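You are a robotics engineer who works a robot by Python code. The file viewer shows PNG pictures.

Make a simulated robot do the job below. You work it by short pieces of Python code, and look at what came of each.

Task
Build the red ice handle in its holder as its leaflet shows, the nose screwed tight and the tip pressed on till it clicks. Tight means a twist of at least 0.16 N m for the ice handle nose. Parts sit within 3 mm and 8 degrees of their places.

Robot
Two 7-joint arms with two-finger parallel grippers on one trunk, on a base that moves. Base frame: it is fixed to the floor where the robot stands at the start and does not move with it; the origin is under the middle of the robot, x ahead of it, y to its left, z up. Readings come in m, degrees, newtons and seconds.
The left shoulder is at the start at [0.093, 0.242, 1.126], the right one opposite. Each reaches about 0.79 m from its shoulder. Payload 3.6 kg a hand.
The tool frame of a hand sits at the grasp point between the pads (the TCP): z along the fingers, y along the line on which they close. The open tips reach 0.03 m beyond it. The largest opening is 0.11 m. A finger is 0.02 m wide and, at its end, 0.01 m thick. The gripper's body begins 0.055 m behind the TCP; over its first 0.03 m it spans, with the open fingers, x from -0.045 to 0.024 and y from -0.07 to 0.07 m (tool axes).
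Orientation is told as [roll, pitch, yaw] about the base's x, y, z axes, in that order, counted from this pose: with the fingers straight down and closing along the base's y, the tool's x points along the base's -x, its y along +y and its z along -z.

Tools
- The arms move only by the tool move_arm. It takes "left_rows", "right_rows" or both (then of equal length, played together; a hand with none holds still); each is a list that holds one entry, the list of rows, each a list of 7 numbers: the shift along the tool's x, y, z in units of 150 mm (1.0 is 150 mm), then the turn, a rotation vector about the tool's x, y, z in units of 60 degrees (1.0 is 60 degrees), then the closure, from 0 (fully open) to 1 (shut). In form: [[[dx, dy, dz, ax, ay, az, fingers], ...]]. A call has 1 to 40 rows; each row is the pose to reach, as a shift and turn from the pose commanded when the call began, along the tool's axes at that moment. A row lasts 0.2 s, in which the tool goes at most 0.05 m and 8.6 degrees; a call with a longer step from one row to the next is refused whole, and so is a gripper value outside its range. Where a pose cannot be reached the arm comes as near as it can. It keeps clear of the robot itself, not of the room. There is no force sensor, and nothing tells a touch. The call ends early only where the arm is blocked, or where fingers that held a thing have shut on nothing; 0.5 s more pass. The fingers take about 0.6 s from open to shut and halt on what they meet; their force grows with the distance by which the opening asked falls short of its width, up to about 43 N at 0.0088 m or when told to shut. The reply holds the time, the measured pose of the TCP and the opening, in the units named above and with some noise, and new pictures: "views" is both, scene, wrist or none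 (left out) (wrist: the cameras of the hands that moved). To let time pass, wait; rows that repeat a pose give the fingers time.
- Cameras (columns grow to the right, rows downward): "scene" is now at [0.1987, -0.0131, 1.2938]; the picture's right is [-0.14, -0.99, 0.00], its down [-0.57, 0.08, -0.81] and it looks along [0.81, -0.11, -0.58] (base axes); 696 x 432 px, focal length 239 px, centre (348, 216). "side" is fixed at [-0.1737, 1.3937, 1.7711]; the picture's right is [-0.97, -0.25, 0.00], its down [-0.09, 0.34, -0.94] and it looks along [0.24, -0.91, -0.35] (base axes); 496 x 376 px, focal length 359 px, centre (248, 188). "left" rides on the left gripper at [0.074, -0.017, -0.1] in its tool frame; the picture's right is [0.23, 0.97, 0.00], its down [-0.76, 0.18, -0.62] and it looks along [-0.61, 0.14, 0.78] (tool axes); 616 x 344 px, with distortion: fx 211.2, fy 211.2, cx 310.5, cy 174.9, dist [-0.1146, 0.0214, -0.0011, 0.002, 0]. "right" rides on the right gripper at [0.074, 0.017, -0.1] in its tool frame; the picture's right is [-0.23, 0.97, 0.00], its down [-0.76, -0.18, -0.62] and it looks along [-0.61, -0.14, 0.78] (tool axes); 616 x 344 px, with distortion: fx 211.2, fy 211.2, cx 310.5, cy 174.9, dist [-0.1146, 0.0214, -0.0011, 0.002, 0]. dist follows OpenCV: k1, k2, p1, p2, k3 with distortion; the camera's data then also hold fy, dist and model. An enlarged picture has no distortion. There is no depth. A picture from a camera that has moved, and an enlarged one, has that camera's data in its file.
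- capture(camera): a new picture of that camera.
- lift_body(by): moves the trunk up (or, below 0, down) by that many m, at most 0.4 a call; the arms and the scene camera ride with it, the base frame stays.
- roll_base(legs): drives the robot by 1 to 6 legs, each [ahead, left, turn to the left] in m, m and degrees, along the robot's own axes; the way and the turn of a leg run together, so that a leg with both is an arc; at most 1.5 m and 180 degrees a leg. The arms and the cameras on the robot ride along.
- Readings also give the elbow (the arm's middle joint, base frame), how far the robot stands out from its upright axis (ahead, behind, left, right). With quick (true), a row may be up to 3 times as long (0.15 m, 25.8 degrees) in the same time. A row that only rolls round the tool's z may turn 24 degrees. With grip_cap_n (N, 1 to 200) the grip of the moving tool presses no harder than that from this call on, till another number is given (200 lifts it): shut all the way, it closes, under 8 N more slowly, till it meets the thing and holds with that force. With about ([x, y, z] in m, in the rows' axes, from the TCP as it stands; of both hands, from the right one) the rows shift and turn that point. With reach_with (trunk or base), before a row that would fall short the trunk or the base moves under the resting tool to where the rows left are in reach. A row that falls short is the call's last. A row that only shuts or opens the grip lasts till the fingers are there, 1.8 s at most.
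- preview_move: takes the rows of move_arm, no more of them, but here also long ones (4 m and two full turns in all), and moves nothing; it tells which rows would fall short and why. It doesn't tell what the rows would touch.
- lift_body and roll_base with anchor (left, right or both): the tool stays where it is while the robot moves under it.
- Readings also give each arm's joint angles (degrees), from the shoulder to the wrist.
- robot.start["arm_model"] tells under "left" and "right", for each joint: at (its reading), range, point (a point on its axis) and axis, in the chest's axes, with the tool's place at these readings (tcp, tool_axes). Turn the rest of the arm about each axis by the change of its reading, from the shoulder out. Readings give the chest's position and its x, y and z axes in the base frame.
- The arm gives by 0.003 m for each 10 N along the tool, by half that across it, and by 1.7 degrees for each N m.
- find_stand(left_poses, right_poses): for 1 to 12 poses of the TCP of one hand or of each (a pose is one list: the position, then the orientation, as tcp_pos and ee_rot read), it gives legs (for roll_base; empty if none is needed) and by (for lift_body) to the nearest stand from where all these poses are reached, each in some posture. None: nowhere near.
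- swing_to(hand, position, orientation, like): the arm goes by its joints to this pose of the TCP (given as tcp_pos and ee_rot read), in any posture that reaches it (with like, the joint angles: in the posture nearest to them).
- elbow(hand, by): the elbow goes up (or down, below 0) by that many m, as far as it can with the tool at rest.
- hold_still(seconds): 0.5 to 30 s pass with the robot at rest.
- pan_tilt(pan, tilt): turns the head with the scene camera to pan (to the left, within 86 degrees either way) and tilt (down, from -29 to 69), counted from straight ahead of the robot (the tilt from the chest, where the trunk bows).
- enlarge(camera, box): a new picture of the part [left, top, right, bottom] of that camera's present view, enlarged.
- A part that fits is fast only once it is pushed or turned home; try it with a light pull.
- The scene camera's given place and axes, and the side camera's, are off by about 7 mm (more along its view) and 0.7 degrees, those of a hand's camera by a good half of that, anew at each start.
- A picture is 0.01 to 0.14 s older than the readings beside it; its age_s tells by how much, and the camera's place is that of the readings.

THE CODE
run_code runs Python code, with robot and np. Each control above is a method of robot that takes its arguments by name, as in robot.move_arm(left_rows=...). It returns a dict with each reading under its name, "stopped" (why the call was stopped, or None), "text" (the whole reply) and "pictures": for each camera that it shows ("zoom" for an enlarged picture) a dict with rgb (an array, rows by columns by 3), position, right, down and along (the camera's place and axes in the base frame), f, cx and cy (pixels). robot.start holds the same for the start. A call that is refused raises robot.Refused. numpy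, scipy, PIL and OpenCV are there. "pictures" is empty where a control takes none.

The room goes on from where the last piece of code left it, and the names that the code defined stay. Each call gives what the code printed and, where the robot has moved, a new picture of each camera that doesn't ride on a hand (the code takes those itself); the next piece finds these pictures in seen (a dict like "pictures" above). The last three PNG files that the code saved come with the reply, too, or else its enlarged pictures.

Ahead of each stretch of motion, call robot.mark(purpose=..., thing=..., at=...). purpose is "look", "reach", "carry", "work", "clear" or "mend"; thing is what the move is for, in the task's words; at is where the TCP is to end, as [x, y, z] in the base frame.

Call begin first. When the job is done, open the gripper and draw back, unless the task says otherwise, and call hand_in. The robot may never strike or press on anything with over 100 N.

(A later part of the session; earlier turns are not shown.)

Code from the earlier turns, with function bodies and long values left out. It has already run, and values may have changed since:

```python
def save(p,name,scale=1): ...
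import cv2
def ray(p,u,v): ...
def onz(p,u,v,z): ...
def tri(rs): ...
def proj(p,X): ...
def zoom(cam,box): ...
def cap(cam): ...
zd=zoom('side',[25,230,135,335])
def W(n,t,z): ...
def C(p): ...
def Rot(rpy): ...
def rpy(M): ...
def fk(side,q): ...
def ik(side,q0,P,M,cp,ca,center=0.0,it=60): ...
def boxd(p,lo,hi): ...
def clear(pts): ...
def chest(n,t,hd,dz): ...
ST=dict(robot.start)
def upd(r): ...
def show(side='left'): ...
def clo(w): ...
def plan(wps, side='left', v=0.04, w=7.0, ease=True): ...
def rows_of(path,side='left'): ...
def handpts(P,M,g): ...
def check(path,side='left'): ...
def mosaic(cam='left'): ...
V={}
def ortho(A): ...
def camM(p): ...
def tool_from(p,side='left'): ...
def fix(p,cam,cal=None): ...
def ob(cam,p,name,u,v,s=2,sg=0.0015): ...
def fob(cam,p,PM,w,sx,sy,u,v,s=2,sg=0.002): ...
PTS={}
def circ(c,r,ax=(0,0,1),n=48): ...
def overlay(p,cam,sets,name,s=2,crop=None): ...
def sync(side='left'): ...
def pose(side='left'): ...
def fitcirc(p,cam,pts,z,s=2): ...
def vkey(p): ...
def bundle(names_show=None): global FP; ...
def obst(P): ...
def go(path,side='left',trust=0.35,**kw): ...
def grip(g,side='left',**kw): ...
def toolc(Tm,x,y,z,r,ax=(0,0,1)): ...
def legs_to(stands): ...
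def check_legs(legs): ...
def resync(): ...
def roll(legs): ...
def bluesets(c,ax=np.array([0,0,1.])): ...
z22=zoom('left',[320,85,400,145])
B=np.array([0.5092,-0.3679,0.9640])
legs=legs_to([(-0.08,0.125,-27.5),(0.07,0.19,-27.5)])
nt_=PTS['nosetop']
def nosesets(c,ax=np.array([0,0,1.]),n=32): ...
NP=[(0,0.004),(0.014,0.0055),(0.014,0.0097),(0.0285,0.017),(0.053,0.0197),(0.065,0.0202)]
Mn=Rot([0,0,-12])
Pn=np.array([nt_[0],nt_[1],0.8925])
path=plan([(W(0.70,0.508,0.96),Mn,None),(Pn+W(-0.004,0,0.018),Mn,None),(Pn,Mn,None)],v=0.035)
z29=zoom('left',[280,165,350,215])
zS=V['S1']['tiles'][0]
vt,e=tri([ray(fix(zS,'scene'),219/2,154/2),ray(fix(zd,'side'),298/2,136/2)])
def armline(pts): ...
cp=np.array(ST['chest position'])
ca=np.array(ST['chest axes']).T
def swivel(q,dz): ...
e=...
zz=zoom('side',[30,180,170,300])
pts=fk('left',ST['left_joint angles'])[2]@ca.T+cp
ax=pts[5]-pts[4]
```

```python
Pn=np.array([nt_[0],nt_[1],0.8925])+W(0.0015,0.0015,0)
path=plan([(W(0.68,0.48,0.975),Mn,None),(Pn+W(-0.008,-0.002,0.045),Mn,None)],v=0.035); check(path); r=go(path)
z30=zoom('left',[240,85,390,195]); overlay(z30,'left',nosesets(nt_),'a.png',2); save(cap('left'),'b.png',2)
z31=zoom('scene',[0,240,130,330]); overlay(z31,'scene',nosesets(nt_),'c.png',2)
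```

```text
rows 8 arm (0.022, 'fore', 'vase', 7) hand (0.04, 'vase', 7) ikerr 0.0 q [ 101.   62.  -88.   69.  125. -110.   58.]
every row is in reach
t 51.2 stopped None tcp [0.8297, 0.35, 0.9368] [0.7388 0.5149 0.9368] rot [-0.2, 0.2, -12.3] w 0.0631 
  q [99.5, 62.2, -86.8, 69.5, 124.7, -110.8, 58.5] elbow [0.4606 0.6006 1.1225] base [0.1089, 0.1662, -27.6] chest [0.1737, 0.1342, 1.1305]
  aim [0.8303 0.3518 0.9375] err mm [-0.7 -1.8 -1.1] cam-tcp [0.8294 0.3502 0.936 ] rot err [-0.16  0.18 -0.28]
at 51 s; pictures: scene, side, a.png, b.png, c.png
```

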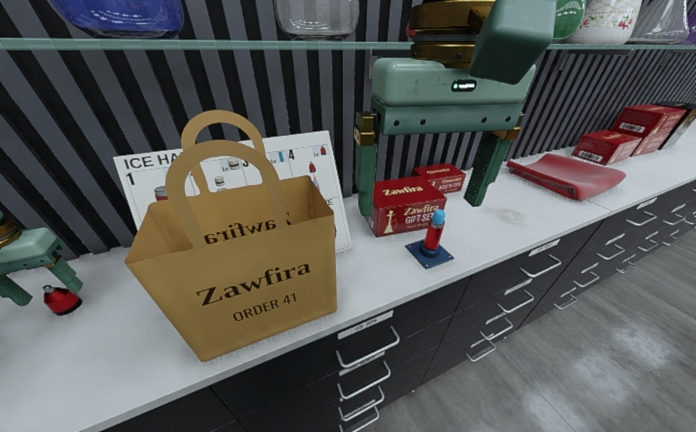

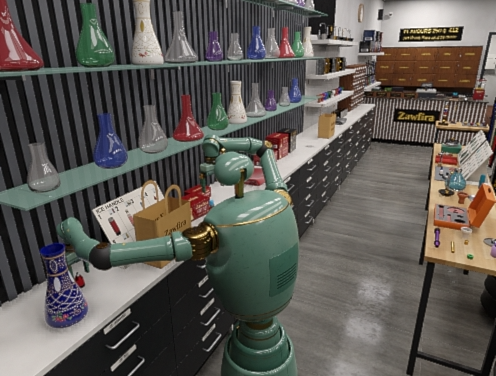

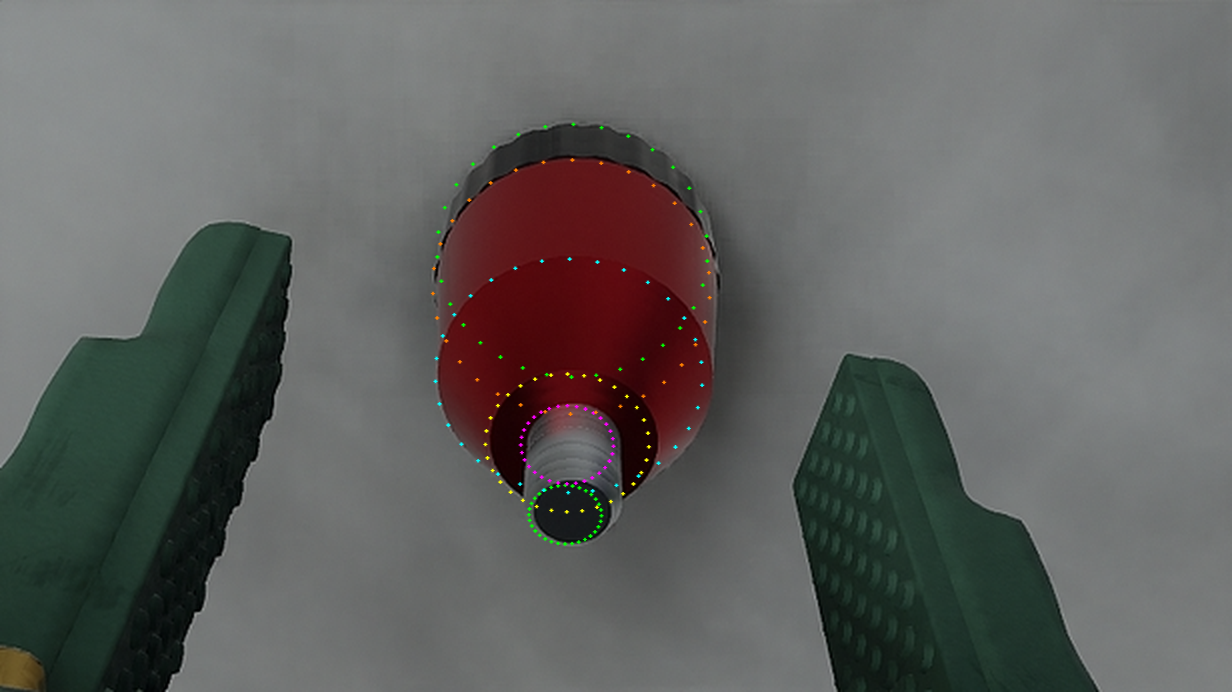

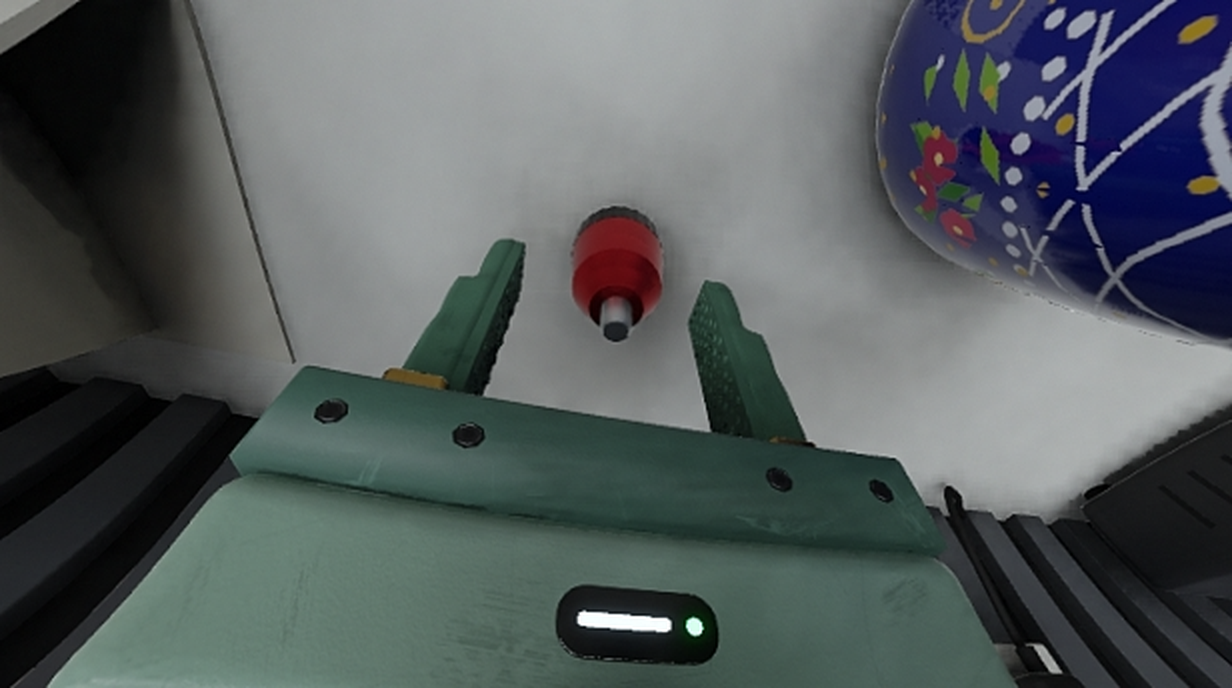

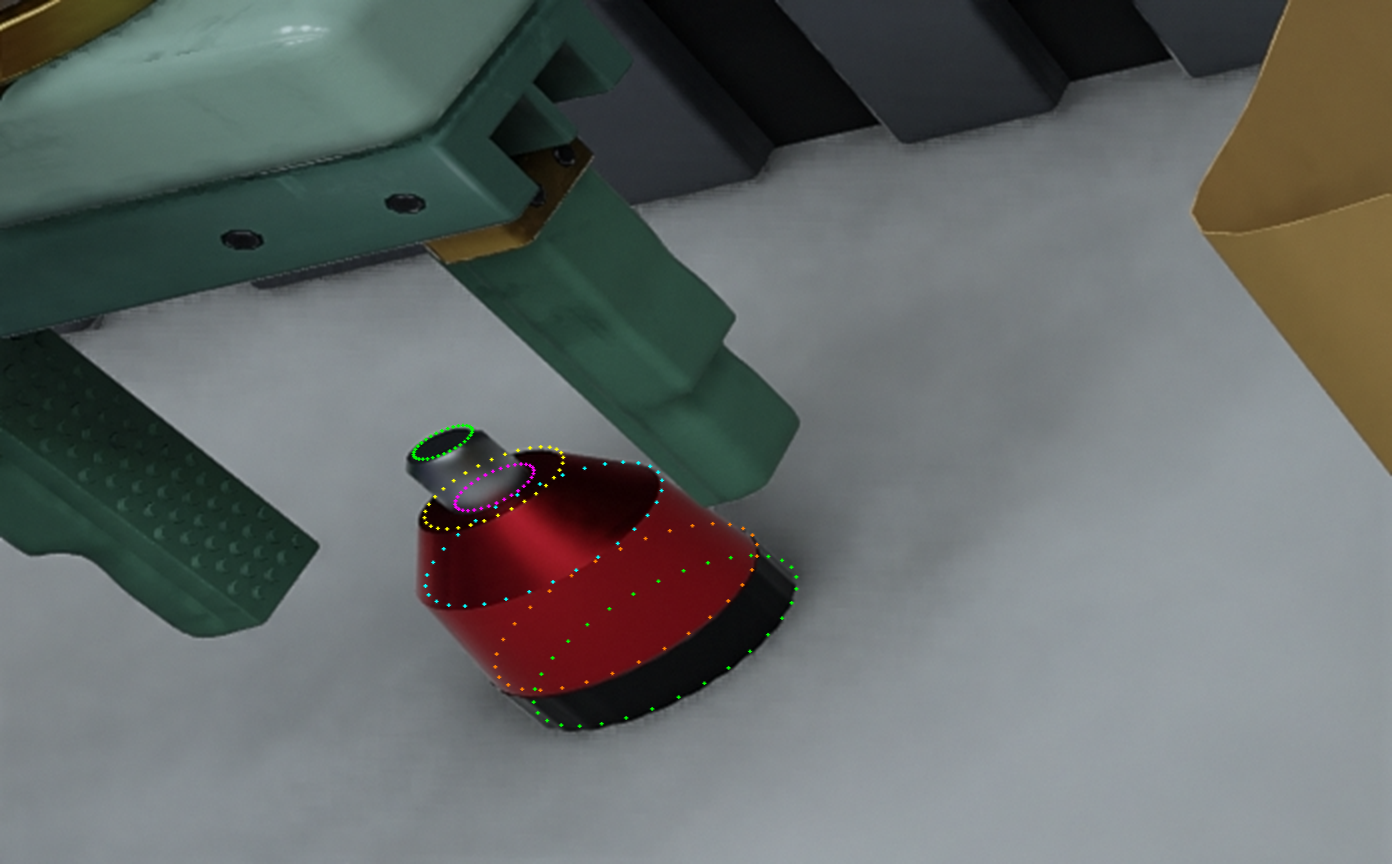

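```python
Pn=np.array([nt_[0],nt_[1],0.8925])+W(0.0,0.0008,0)
path=plan([(Pn+[0,0,0.02],Mn,None),(Pn,Mn,None)],v=0.018); r=go(path)
def darkblob(p,cam,X,rad):
    # centre of the stud's dark top face near where X projects
    uv=proj(fix(p,cam),X)[0]; return uv
z32=zoom('left',[230,105,390,220]); T32=tool_from(z32)
overlay(z32,'left',nosesets(T32[0]+T32[1]@[0,0,-0.032],-T32[1][:,2]),'a.png',2)
z33=zoom('scene',[0,250,130,340]); overlay(z33,'scene',[[T32[0]+T32[1]@[sx*0.0097,sy*0.0322,0.03] for sx in(-1,1) for sy in(-1,1)]]+nosesets(nt_)[-1:],'b.png',2)
```

```text
t 52.3 stopped None tcp [0.8379, 0.3512, 0.8914] [0.7466 0.5177 0.8914] rot [-0.1, 0.1, -12.3] w 0.0631 
  q [93.8, 60.3, -86.1, 65.6, 120.1, -103.5, 53.1] elbow [0.466  0.5955 1.1041] base [0.1089, 0.1663, -27.6] chest [0.1737, 0.1342, 1.1305]
  aim [0.8369 0.3518 0.8925] err mm [ 0.8  0.  -1.2] cam-tcp [0.8374 0.3523 0.8913] rot err [-0.09  0.08 -0.22]
at 52 s; pictures: scene, side, a.png, b.png
```

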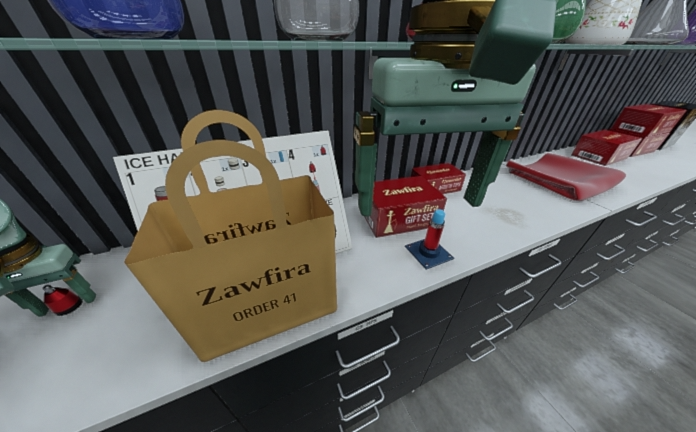

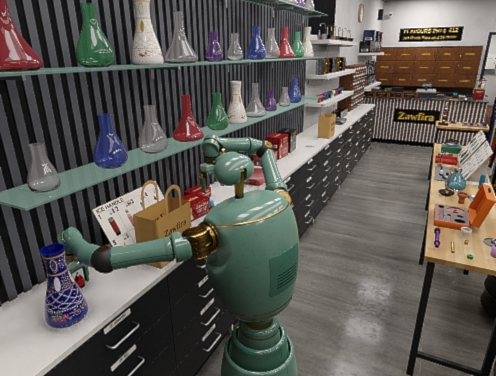

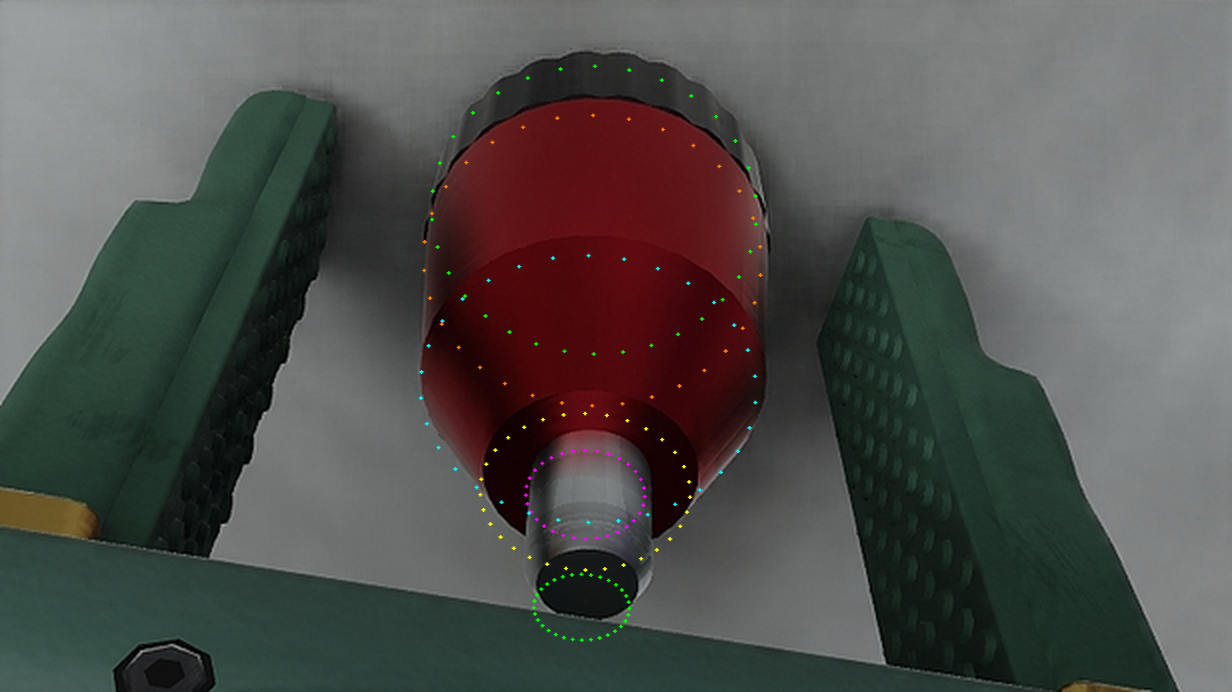

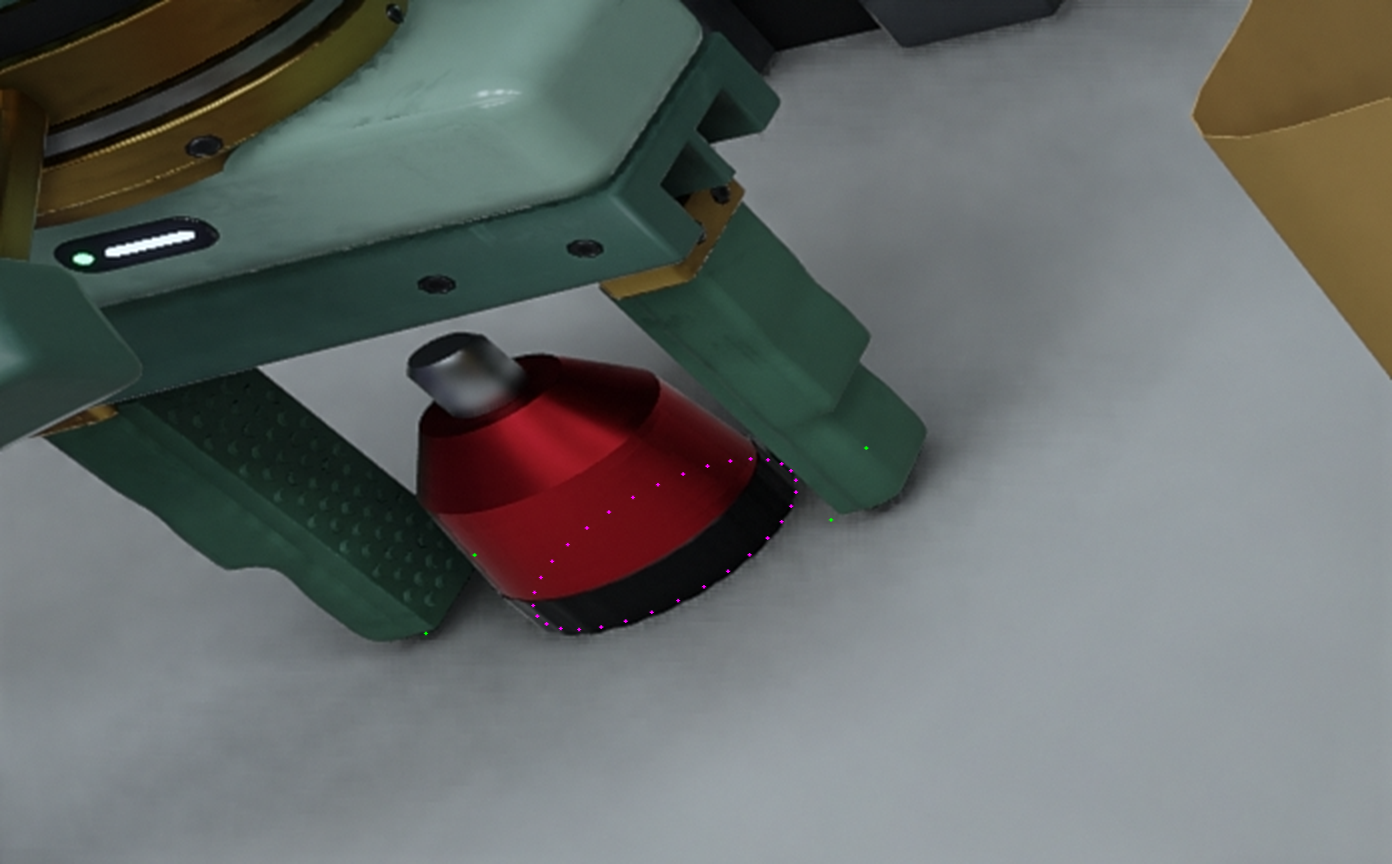

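```python
p0,M0=pose(); p1=p0+M0@[0.002,0.0002,-0.0005]
r=go([(p1,M0,clo(0.052)),(p1,M0,1.0)],grip_cap_n=15)
z34=zoom('left',[230,105,390,220]); T34=tool_from(z34)
overlay(z34,'left',nosesets(T34[0]+T34[1]@[0,0,-0.0315],-T34[1][:,2]),'a.png',2); save(zoom('scene',[0,250,130,340]),'b.png',1)
```

```text
t 54.7 stopped None tcp [0.8338, 0.3516, 0.8925] [0.7425 0.5173 0.8925] rot [-0.1, 0.2, -11.9] w 0.0402 
  q [93.8, 60.7, -86.1, 66.4, 120.3, -103.7, 53.9] elbow [0.4617 0.5933 1.1048] base [0.1089, 0.1663, -27.6] chest [0.1737, 0.1342, 1.1305]
  aim [0.8352 0.3524 0.8926] err mm [-0.9 -0.9 -0.4] cam-tcp [0.8349 0.3513 0.8919] rot err [-0.    0.2   0.18]
at 55 s; pictures: scene, side, a.png, b.png
```

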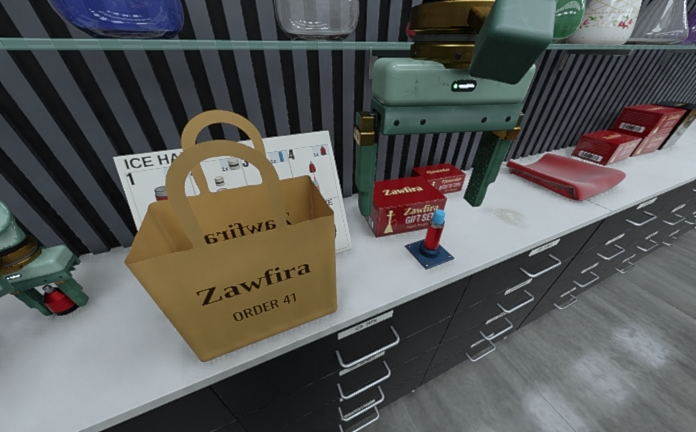

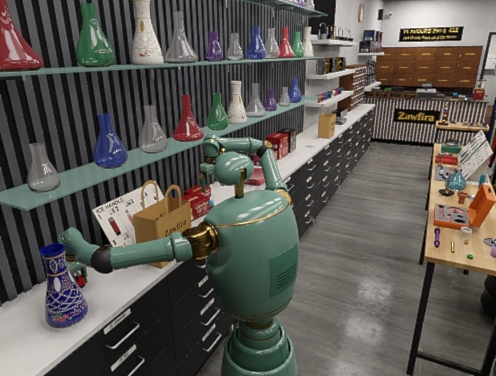

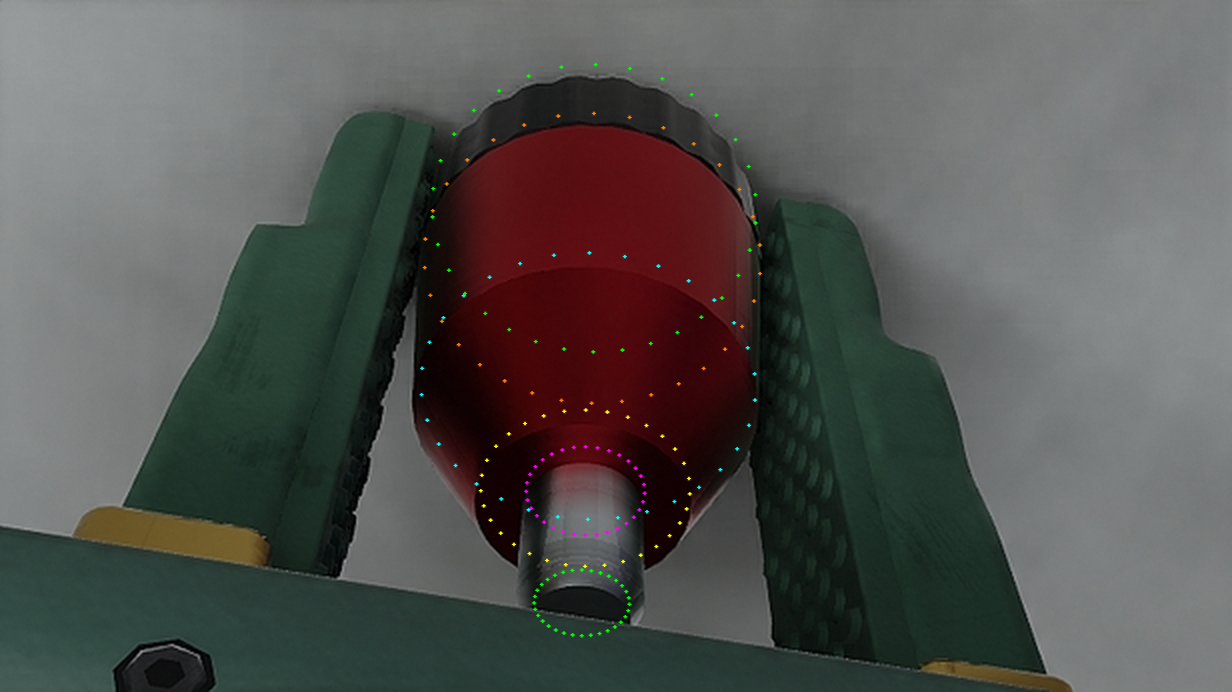

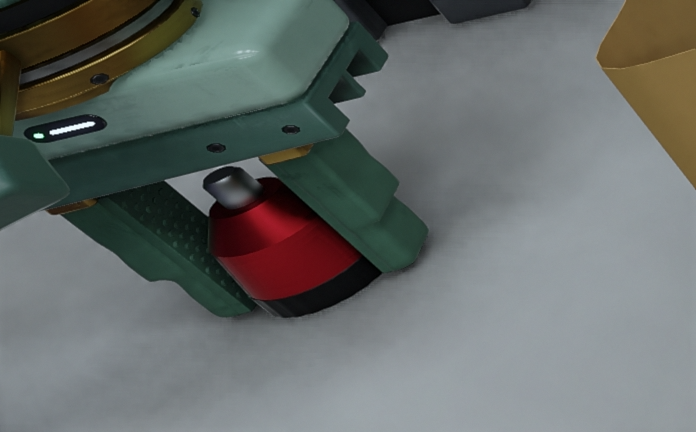

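```python
robot.mark(purpose='carry',thing='ice handle nose',at=[float(B[0]),float(B[1]),0.995])
p0=pose()[0]
path=plan([(p0+W(-0.005,-0.004,0.025),None,None),(W(0.68,0.478,0.99),None,None),(W(0.565,0.45,1.07),None,None)]); check(path); r=go(path)
legs=legs_to([(-0.085,0.125,-27.5),(-0.07,-0.43,-27.5)]); m,e=check_legs(legs)
if m>0.03 and ST['left_gripper_width']>0.037: r=roll(legs)
z35=zoom('left',[230,105,390,220]); T35=tool_from(z35)
ntool=np.array([-0.0012,-0.0003,-0.0317])
overlay(z35,'left',nosesets(T35[0]+T35[1]@ntool,-T35[1][:,2]),'a.png',2)
cp=np.array(ST['chest position']); ca=np.array(ST['chest axes']).T
q=ST['left_joint angles']
for yaw,z in[(20,1.05),(60,1.03),(60,0.99),(0,0.99),(-60,0.99),(-120,0.99),(-180,0.99),(-240,0.99),(-260,0.99)]:
    q,e,pts=ik('left',q,np.array([B[0],B[1],z]),Rot([0,0,yaw]),cp,ca); print(yaw,q.round(0),round(e,4),C(pts[3]))
pp=[(np.array([B[0],B[1],1.03]),Rot([0,0,60]),1.0)]+[(np.array([B[0],B[1],0.99]),Rot([0,0,y]),1.0) for y in range(60,-270,-20)]
print(robot.preview_move(left_rows=[rows_of(pp)])['text'])
```

```text
rows 8 arm (0.012, 'wrist', 'shelf', 5) hand (0.04, 'vase', 0) ikerr 0.0 q [ 126.   78.  -91.  116.  157. -138.  108.]
every row is in reach
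t 56.7 stopped None tcp [0.6443, 0.3243, 1.0692] [0.5628 0.4512 1.0692] rot [0.0, -0.2, -11.9] w 0.0402 
  q [126.3, 78.4, -91.8, 116.3, 156.8, -137.4, 107.9] elbow [0.3838 0.6601 1.1639] base [0.1089, 0.1662, -27.6] chest [0.1735, 0.1343, 1.1307]
  aim [0.6462 0.3227 1.07  ] err mm [-1.4  1.2 -0.8] cam-tcp [0.6453 0.3234 1.0693] rot err [-0.09 -0.27  0.13]
[[-0.13499156449606745, -0.10020283699537114, 0.0], [0.16369793894343734, -0.5305214272634713, 0.0]] {'left arm': (0.036, 'wrist', 'handles'), 'left hand': (0.044, 'handles'), 'right arm': (0.119, 'wrist', 'handles'), 'right hand': (0.066, 'handles')} left tcp ends [ 0.4208 -0.164   1.0692]
t 61.1 stopped None tcp [0.3771, -0.2476, 1.0693] [ 0.4203 -0.1638  1.0693] rot [-0.2, 0.2, -11.7] w 0.0402 
  q [126.4, 78.2, -92.0, 116.0, 157.1, -137.5, 107.9] elbow [0.2407 0.0439 1.1681] base [-0.1576, -0.4077, -27.3] chest [-0.0935, -0.4394, 1.1311]
  base nt [ -0.0694  -0.4316 -27.3   ]
20 [ 118.   48.  -95.   77.  142. -123.  119.] 0.0 [ 0.3524 -0.0756  1.1894]
60 [ 121.   48. -104.   78.  140. -114.  154.] 0.0 [ 0.3495 -0.0736  1.1968]
60 [ 116.   49. -103.   80.  135. -109.  152.] 0.0 [ 0.3515 -0.0696  1.1776]
0 [ 109.   50.  -92.   80.  133. -116.   97.] 0.0 [ 0.354  -0.0683  1.1547]
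-60 [ 102.   49.  -80.   80.  132. -124.   41.] 0.0 [ 0.3563 -0.07    1.132 ]
-120 [  94.   48.  -68.   80.  131. -133.  -13.] 0.0 [ 0.3586 -0.0753  1.1081]
-180 [  87.   45.  -55.   80.  132. -145.  -66.] 0.0 [ 0.3607 -0.0854  1.0822]
-240 [  80.   41.  -43.   80.  139. -162. -114.] 0.0 [ 0.3624 -0.1003  1.0571]
-260 [  80.   41.  -42.   80.  140. -164. -132.] 0.0 [ 0.3625 -0.1018  1.0551]
left hand would fall short: row 15, 16, 17, 18 (row 15: joint 3, 7 at its end (1 is at the shoulder); short by 0.001 m and 59.0 degrees; another posture of the arm reaches the last pose; with reach_with the robot looks for a place from which the rows are in reach)
at 61 s; pictures: scene, side, a.png
```

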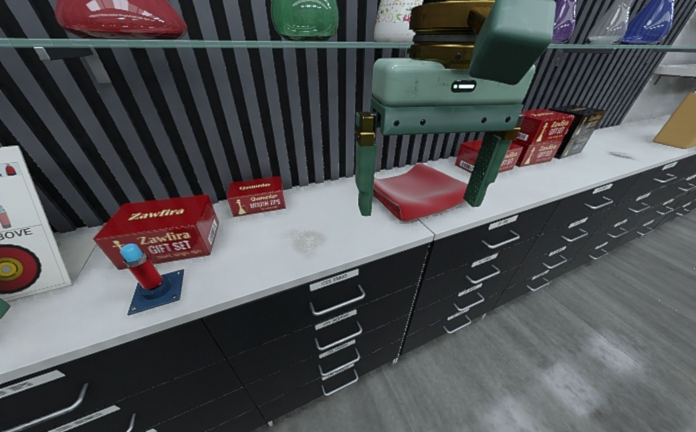

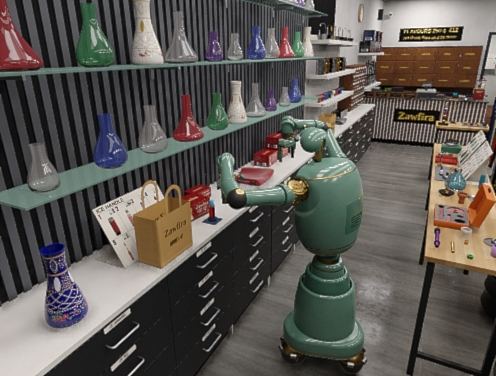

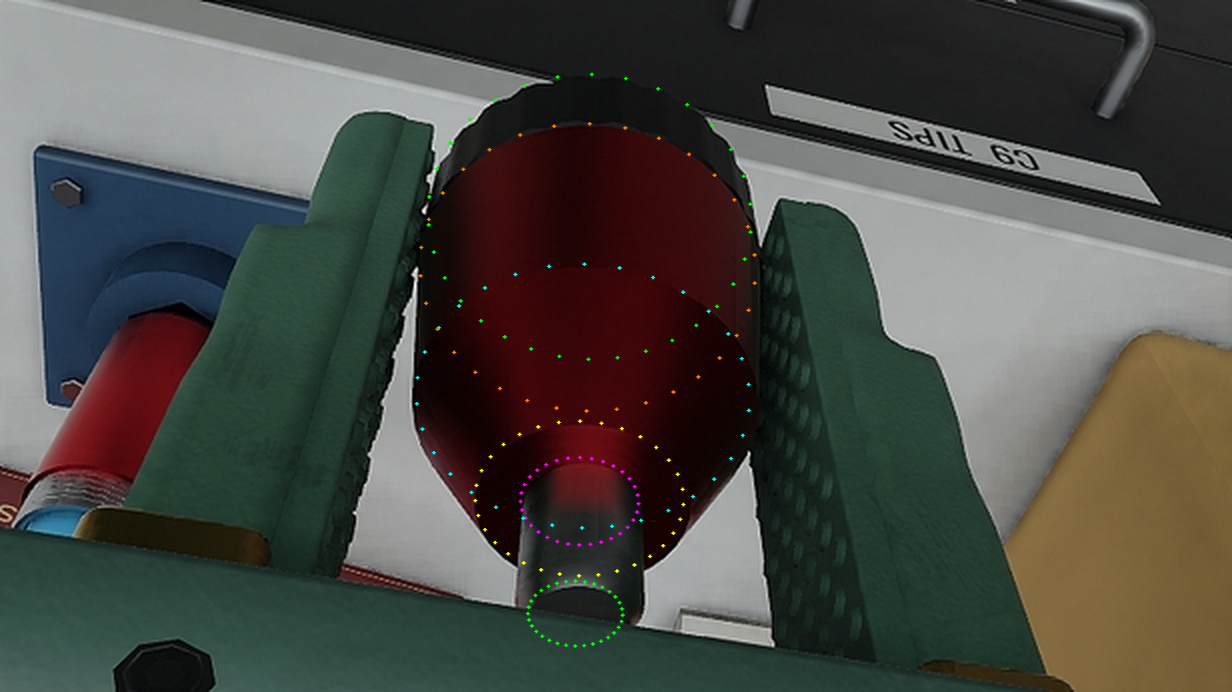

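```python
Mq=Rot([0,0,60]); nbot=ntool+[0,0,0.065]
Pq=B+[0,0,0.030]-Mq@nbot
path=plan([(Pq+W(-0.025,0.012,0.018),[0,0,48],None),(Pq,Mq,None)],w=8.0); check(path); r=go(path)
def views(tag):
    zl_=zoom('left',[235,45,395,160]); Tm=tool_from(zl_); ns=nosesets(Tm[0]+Tm[1]@ntool,-Tm[1][:,2])
    bs=[circ(B,0.0155,n=32),circ(B-[0,0,0.012],0.017,n=32)]
    overlay(zl_,'left',bs+[ns[-1],[PTS[k] for k in('bBL','bFL','bFR','bBR')]],'a.png',2)
    zs_=zoom('scene',[65,195,195,290]); overlay(zs_,'scene',bs+[ns[-1],ns[0]],'b.png',2)
    zd_=zoom('side',[185,180,239,221]); overlay(zd_,'side',[s[::2] for s in bs+[ns[-1],ns[0]]],'c.png',3,(130,20,370,320))
    V[tag]=dict(l=zl_,s=zs_,d=zd_,T=Tm,full=cap('left'),st=dict(ST)); print('nose bottom',Tm[0]+Tm[1]@nbot)
views('N0')
```

```text
rows 10 arm (0.051, 'wrist', 'shelf', 9) hand (0.064, 'box', 9) ikerr 0.0 q [ 119.   48. -102.   79.  139. -115.  155.]
every row is in reach
t 63.6 stopped None tcp [0.5078, -0.3678, 1.0275] [ 0.5732 -0.2542  1.0275] rot [-0.1, -0.2, 60.0] w 0.0402 
  q [119.7, 48.6, -102.1, 79.3, 139.3, -115.0, 155.2] elbow [ 0.3473 -0.0729  1.1914] base [-0.1576, -0.4073, -27.3] chest [-0.0937, -0.4398, 1.1311]
  aim [ 0.5083 -0.3688  1.0273] err mm [-0.   1.   0.1] cam-tcp [ 0.5088 -0.3678  1.0273] rot err [ 0.18 -0.12 -0.02]
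nose bottom [ 0.5097 -0.3667  0.994 ]
at 64 s; pictures: scene, side, a.png, b.png, c.png
```

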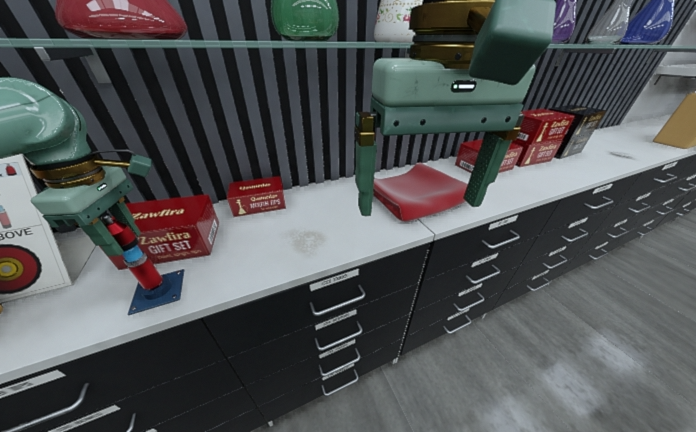

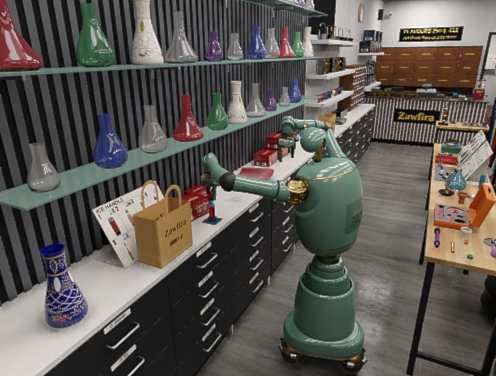

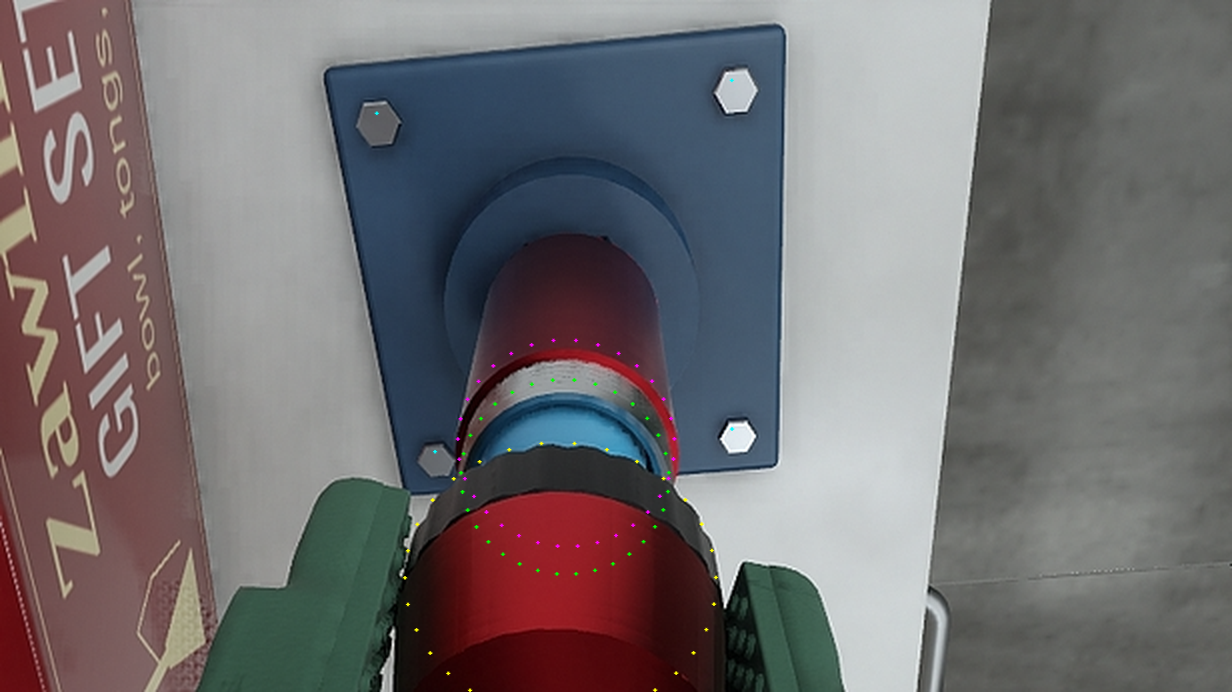

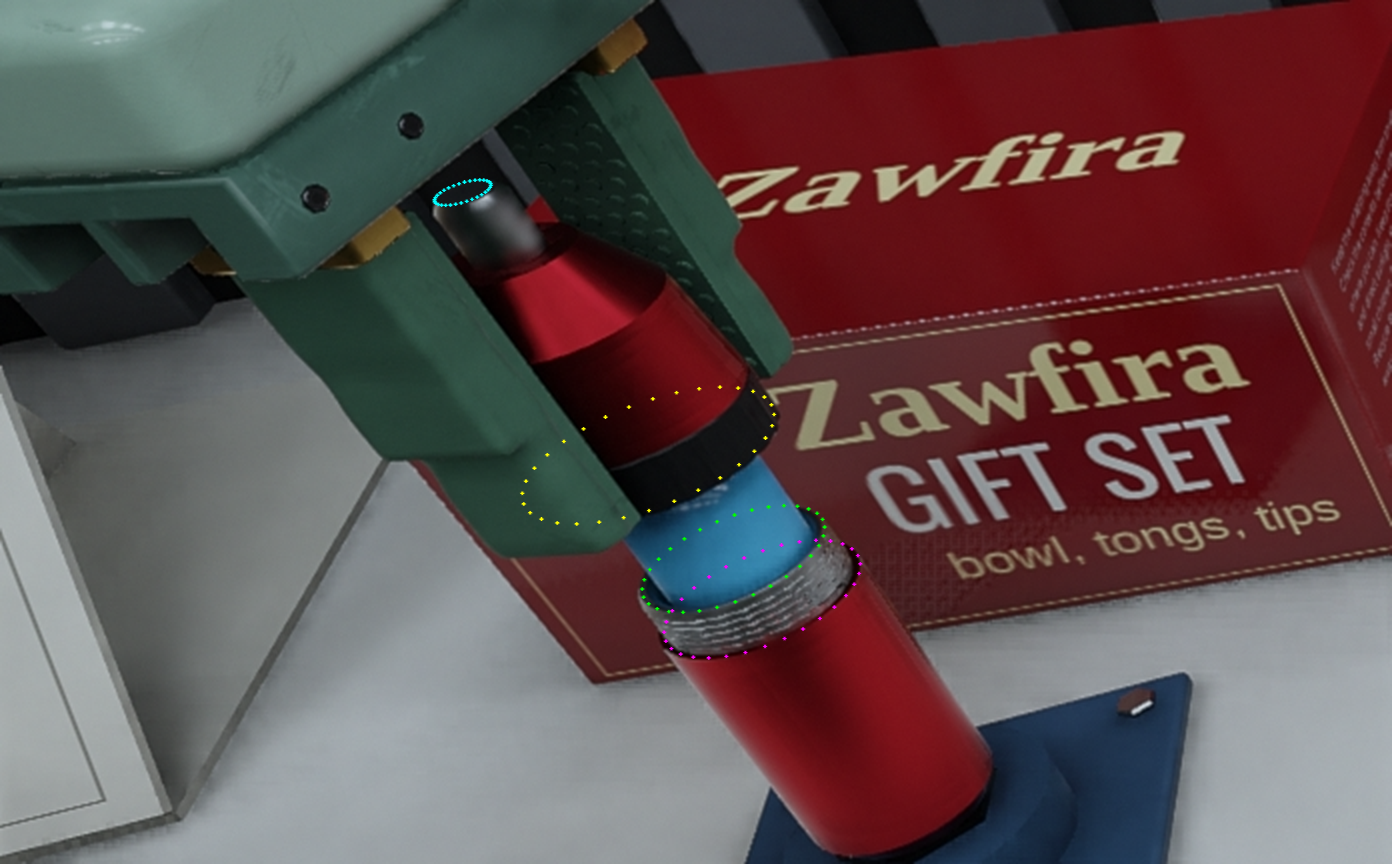

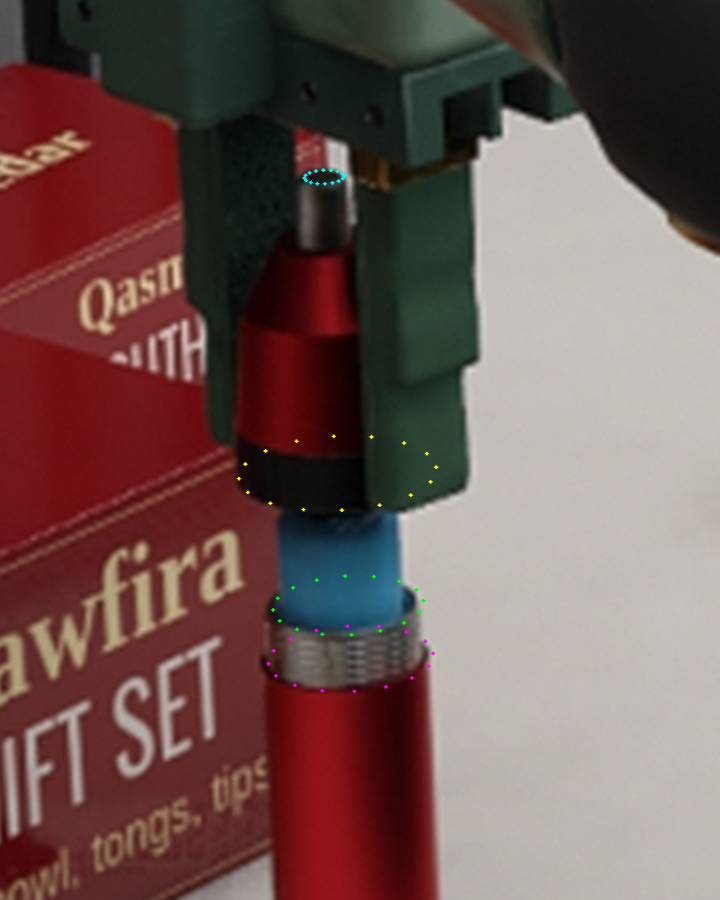

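```python
p0,M0=pose(); zN0=p0[2]; print(p0)
path=[(p0+[0,0,-d],M0,1.0) for d in(0.005,0.013,0.021,0.027,0.031,0.034)]
r=go(path,trust=0); views('N1')
```

```text
[ 0.5083 -0.3684  1.0273]
t 65.2 stopped None tcp [0.5073, -0.3674, 0.9921] [ 0.5726 -0.2539  0.9921] rot [0.0, -0.2, 59.8] w 0.0404 
  q [115.5, 49.4, -101.7, 80.8, 134.5, -110.2, 153.2] elbow [ 0.3515 -0.0694  1.1781] base [-0.1576, -0.4073, -27.3] chest [-0.0937, -0.4396, 1.1311]
  aim [ 0.5083 -0.3684  0.9933] err mm [-0.6  0.8 -1.1] cam-tcp [ 0.5081 -0.3678  0.9925] rot err [ 0.07 -0.05 -0.12]
nose bottom [ 0.5089 -0.3669  0.9591]
at 65 s; pictures: scene, side, a.png, b.png, c.png
```

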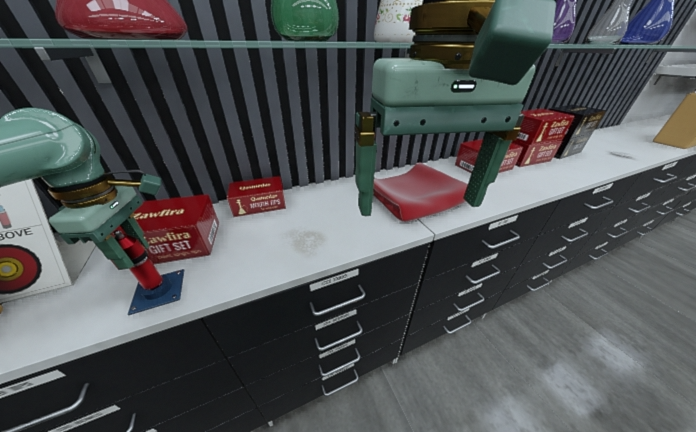

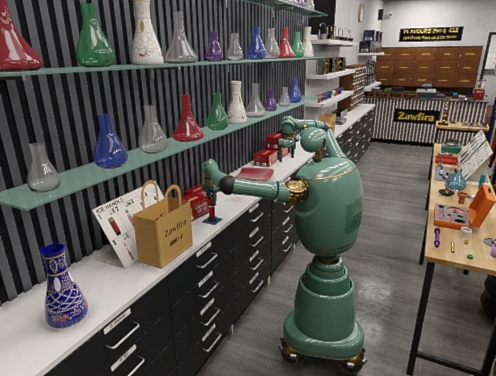

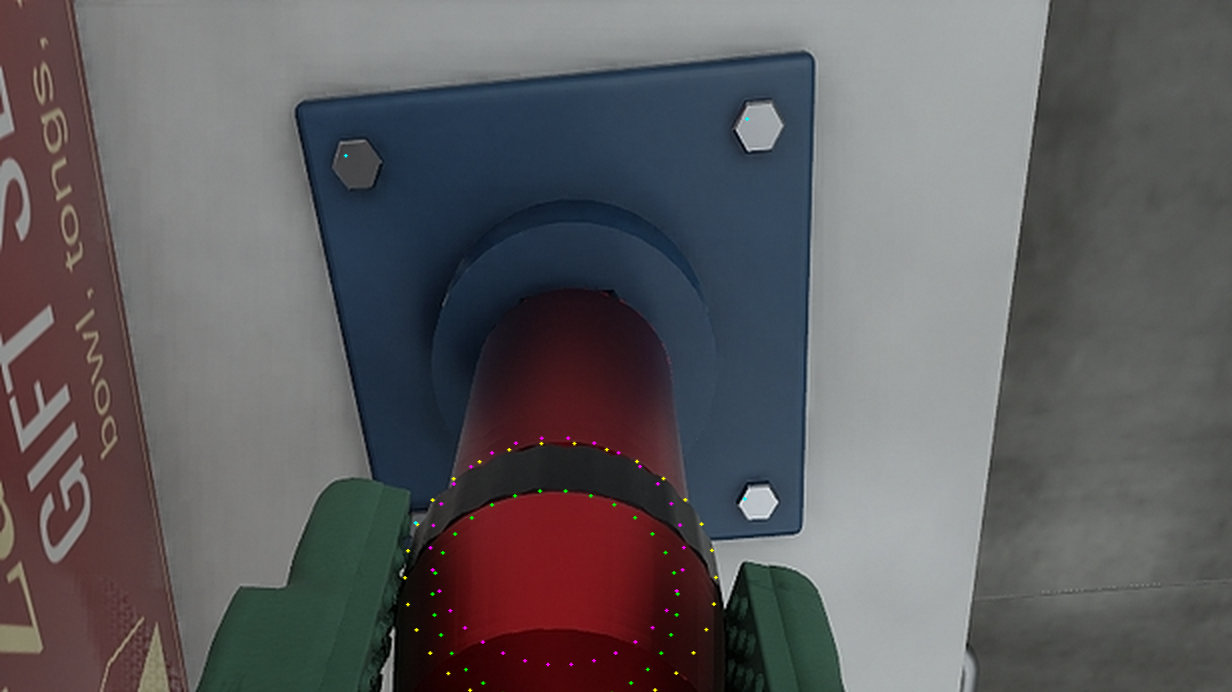

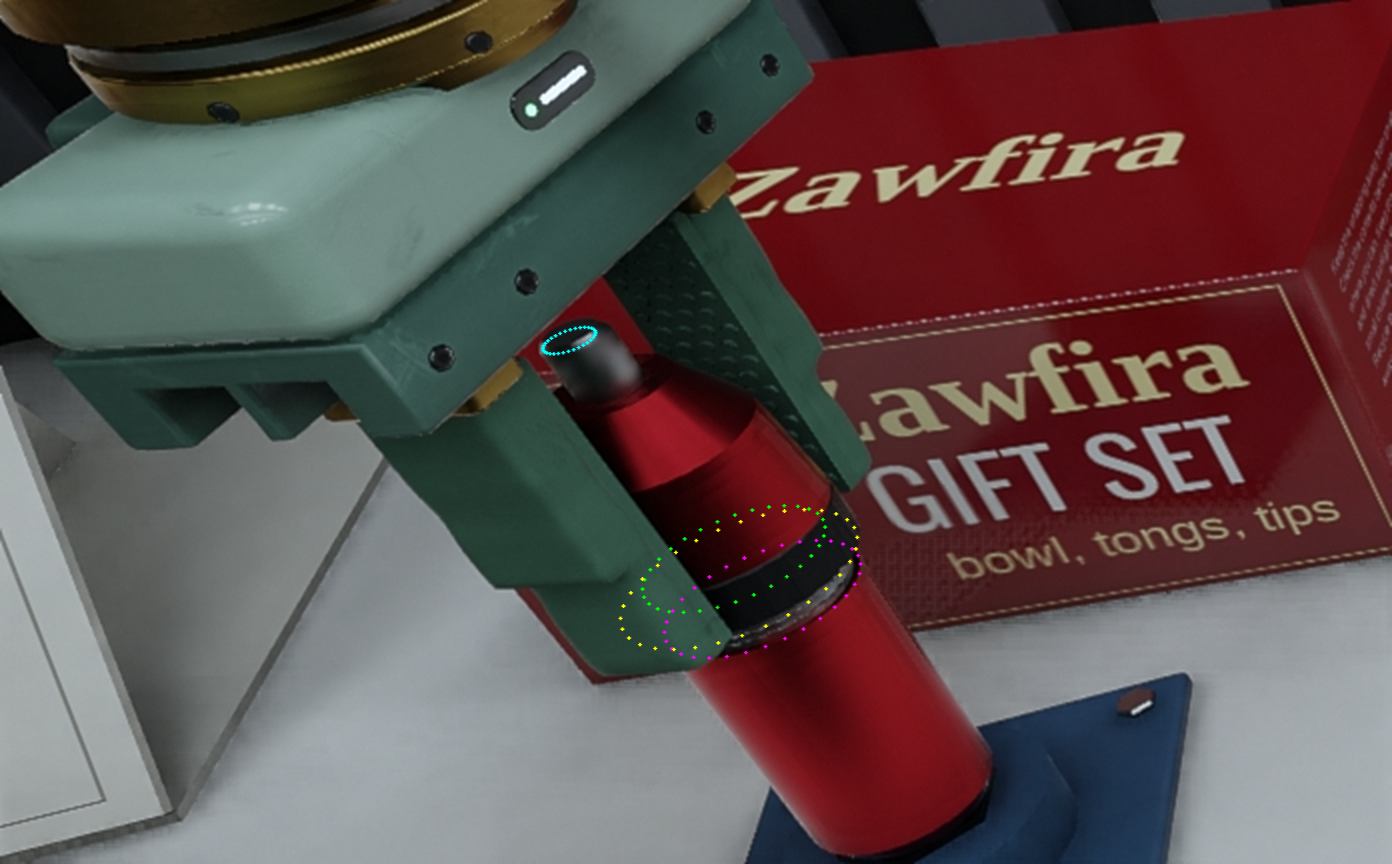

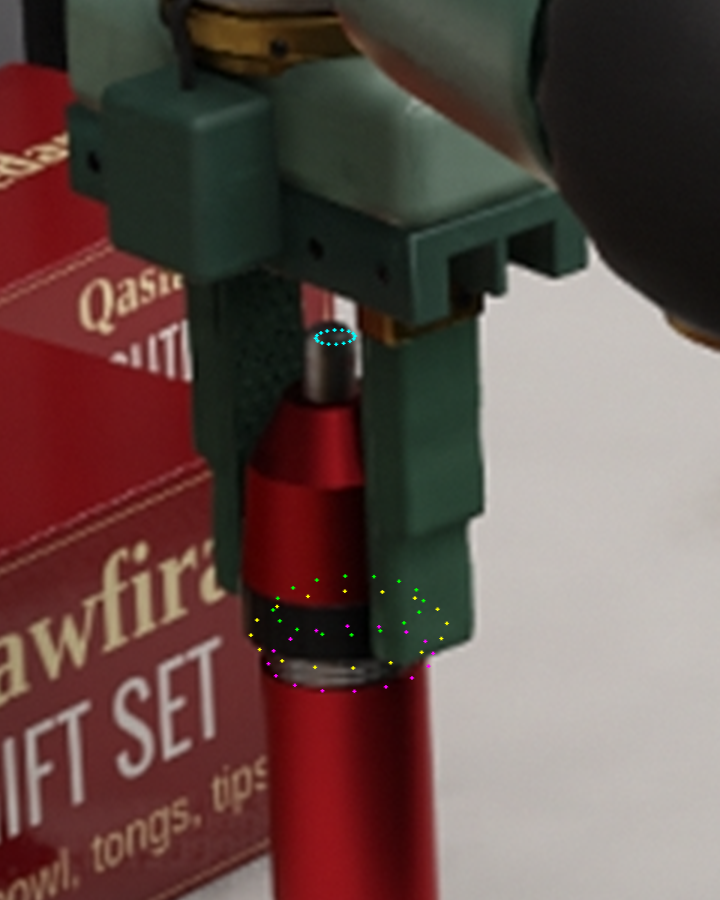

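```python
def shift(a,b,box,m=12,up=4):
    g=lambda p:cv2.resize(p['rgb'].astype(np.float32),None,fx=up,fy=up,interpolation=cv2.INTER_CUBIC)
    A,Bb=g(a),g(b); x0,y0,x1,y1=[int(v*up) for v in box]; m*=up
    s=cv2.matchTemplate(Bb[y0-m:y1+m,x0-m:x1+m],A[y0:y1,x0:x1],cv2.TM_CCOEFF_NORMED); j,i=np.unravel_index(s.argmax(),s.shape)
    return np.array([(i-m)/up,(j-m)/up,s.max()])
p0,M0=pose()
robot.mark(purpose='work',thing='ice handle nose',at=[float(B[0]),float(B[1]),0.986])
r=go([(p0+[0,0,-0.0015],M0,1.0),(p0+[0,0,-0.003],M0,1.0)],trust=0); views('N2')
print('side mm',shift(V['N1']['d'],V['N2']['d'],(130+235/3,20+400/3,130+365/3,20+640/3))/[1.6,1.53,1])
print('in hand',shift(V['N1']['l'],V['N2']['l'],(215,225,345,330)))
```

```text
t 65.9 stopped None tcp [0.5072, -0.3671, 0.9916] [ 0.5724 -0.2536  0.9916] rot [-0.2, -0.2, 59.7] w 0.0405 
  q [115.4, 49.5, -101.6, 80.9, 134.2, -109.9, 153.1] elbow [ 0.3524 -0.0688  1.1759] base [-0.1576, -0.4073, -27.3] chest [-0.0948, -0.4398, 1.1328]
  aim [ 0.5083 -0.3684  0.9903] err mm [-0.8  1.1  1.5] cam-tcp [ 0.5079 -0.3675  0.9922] rot err [-0.03 -0.2  -0.16]
nose bottom [ 0.5088 -0.3666  0.9589]
side mm [0.1562 0.9804 0.9945]
in hand [-0.5    -0.25    0.9923]
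at 66 s; pictures: scene, side, a.png, b.png, c.png
```

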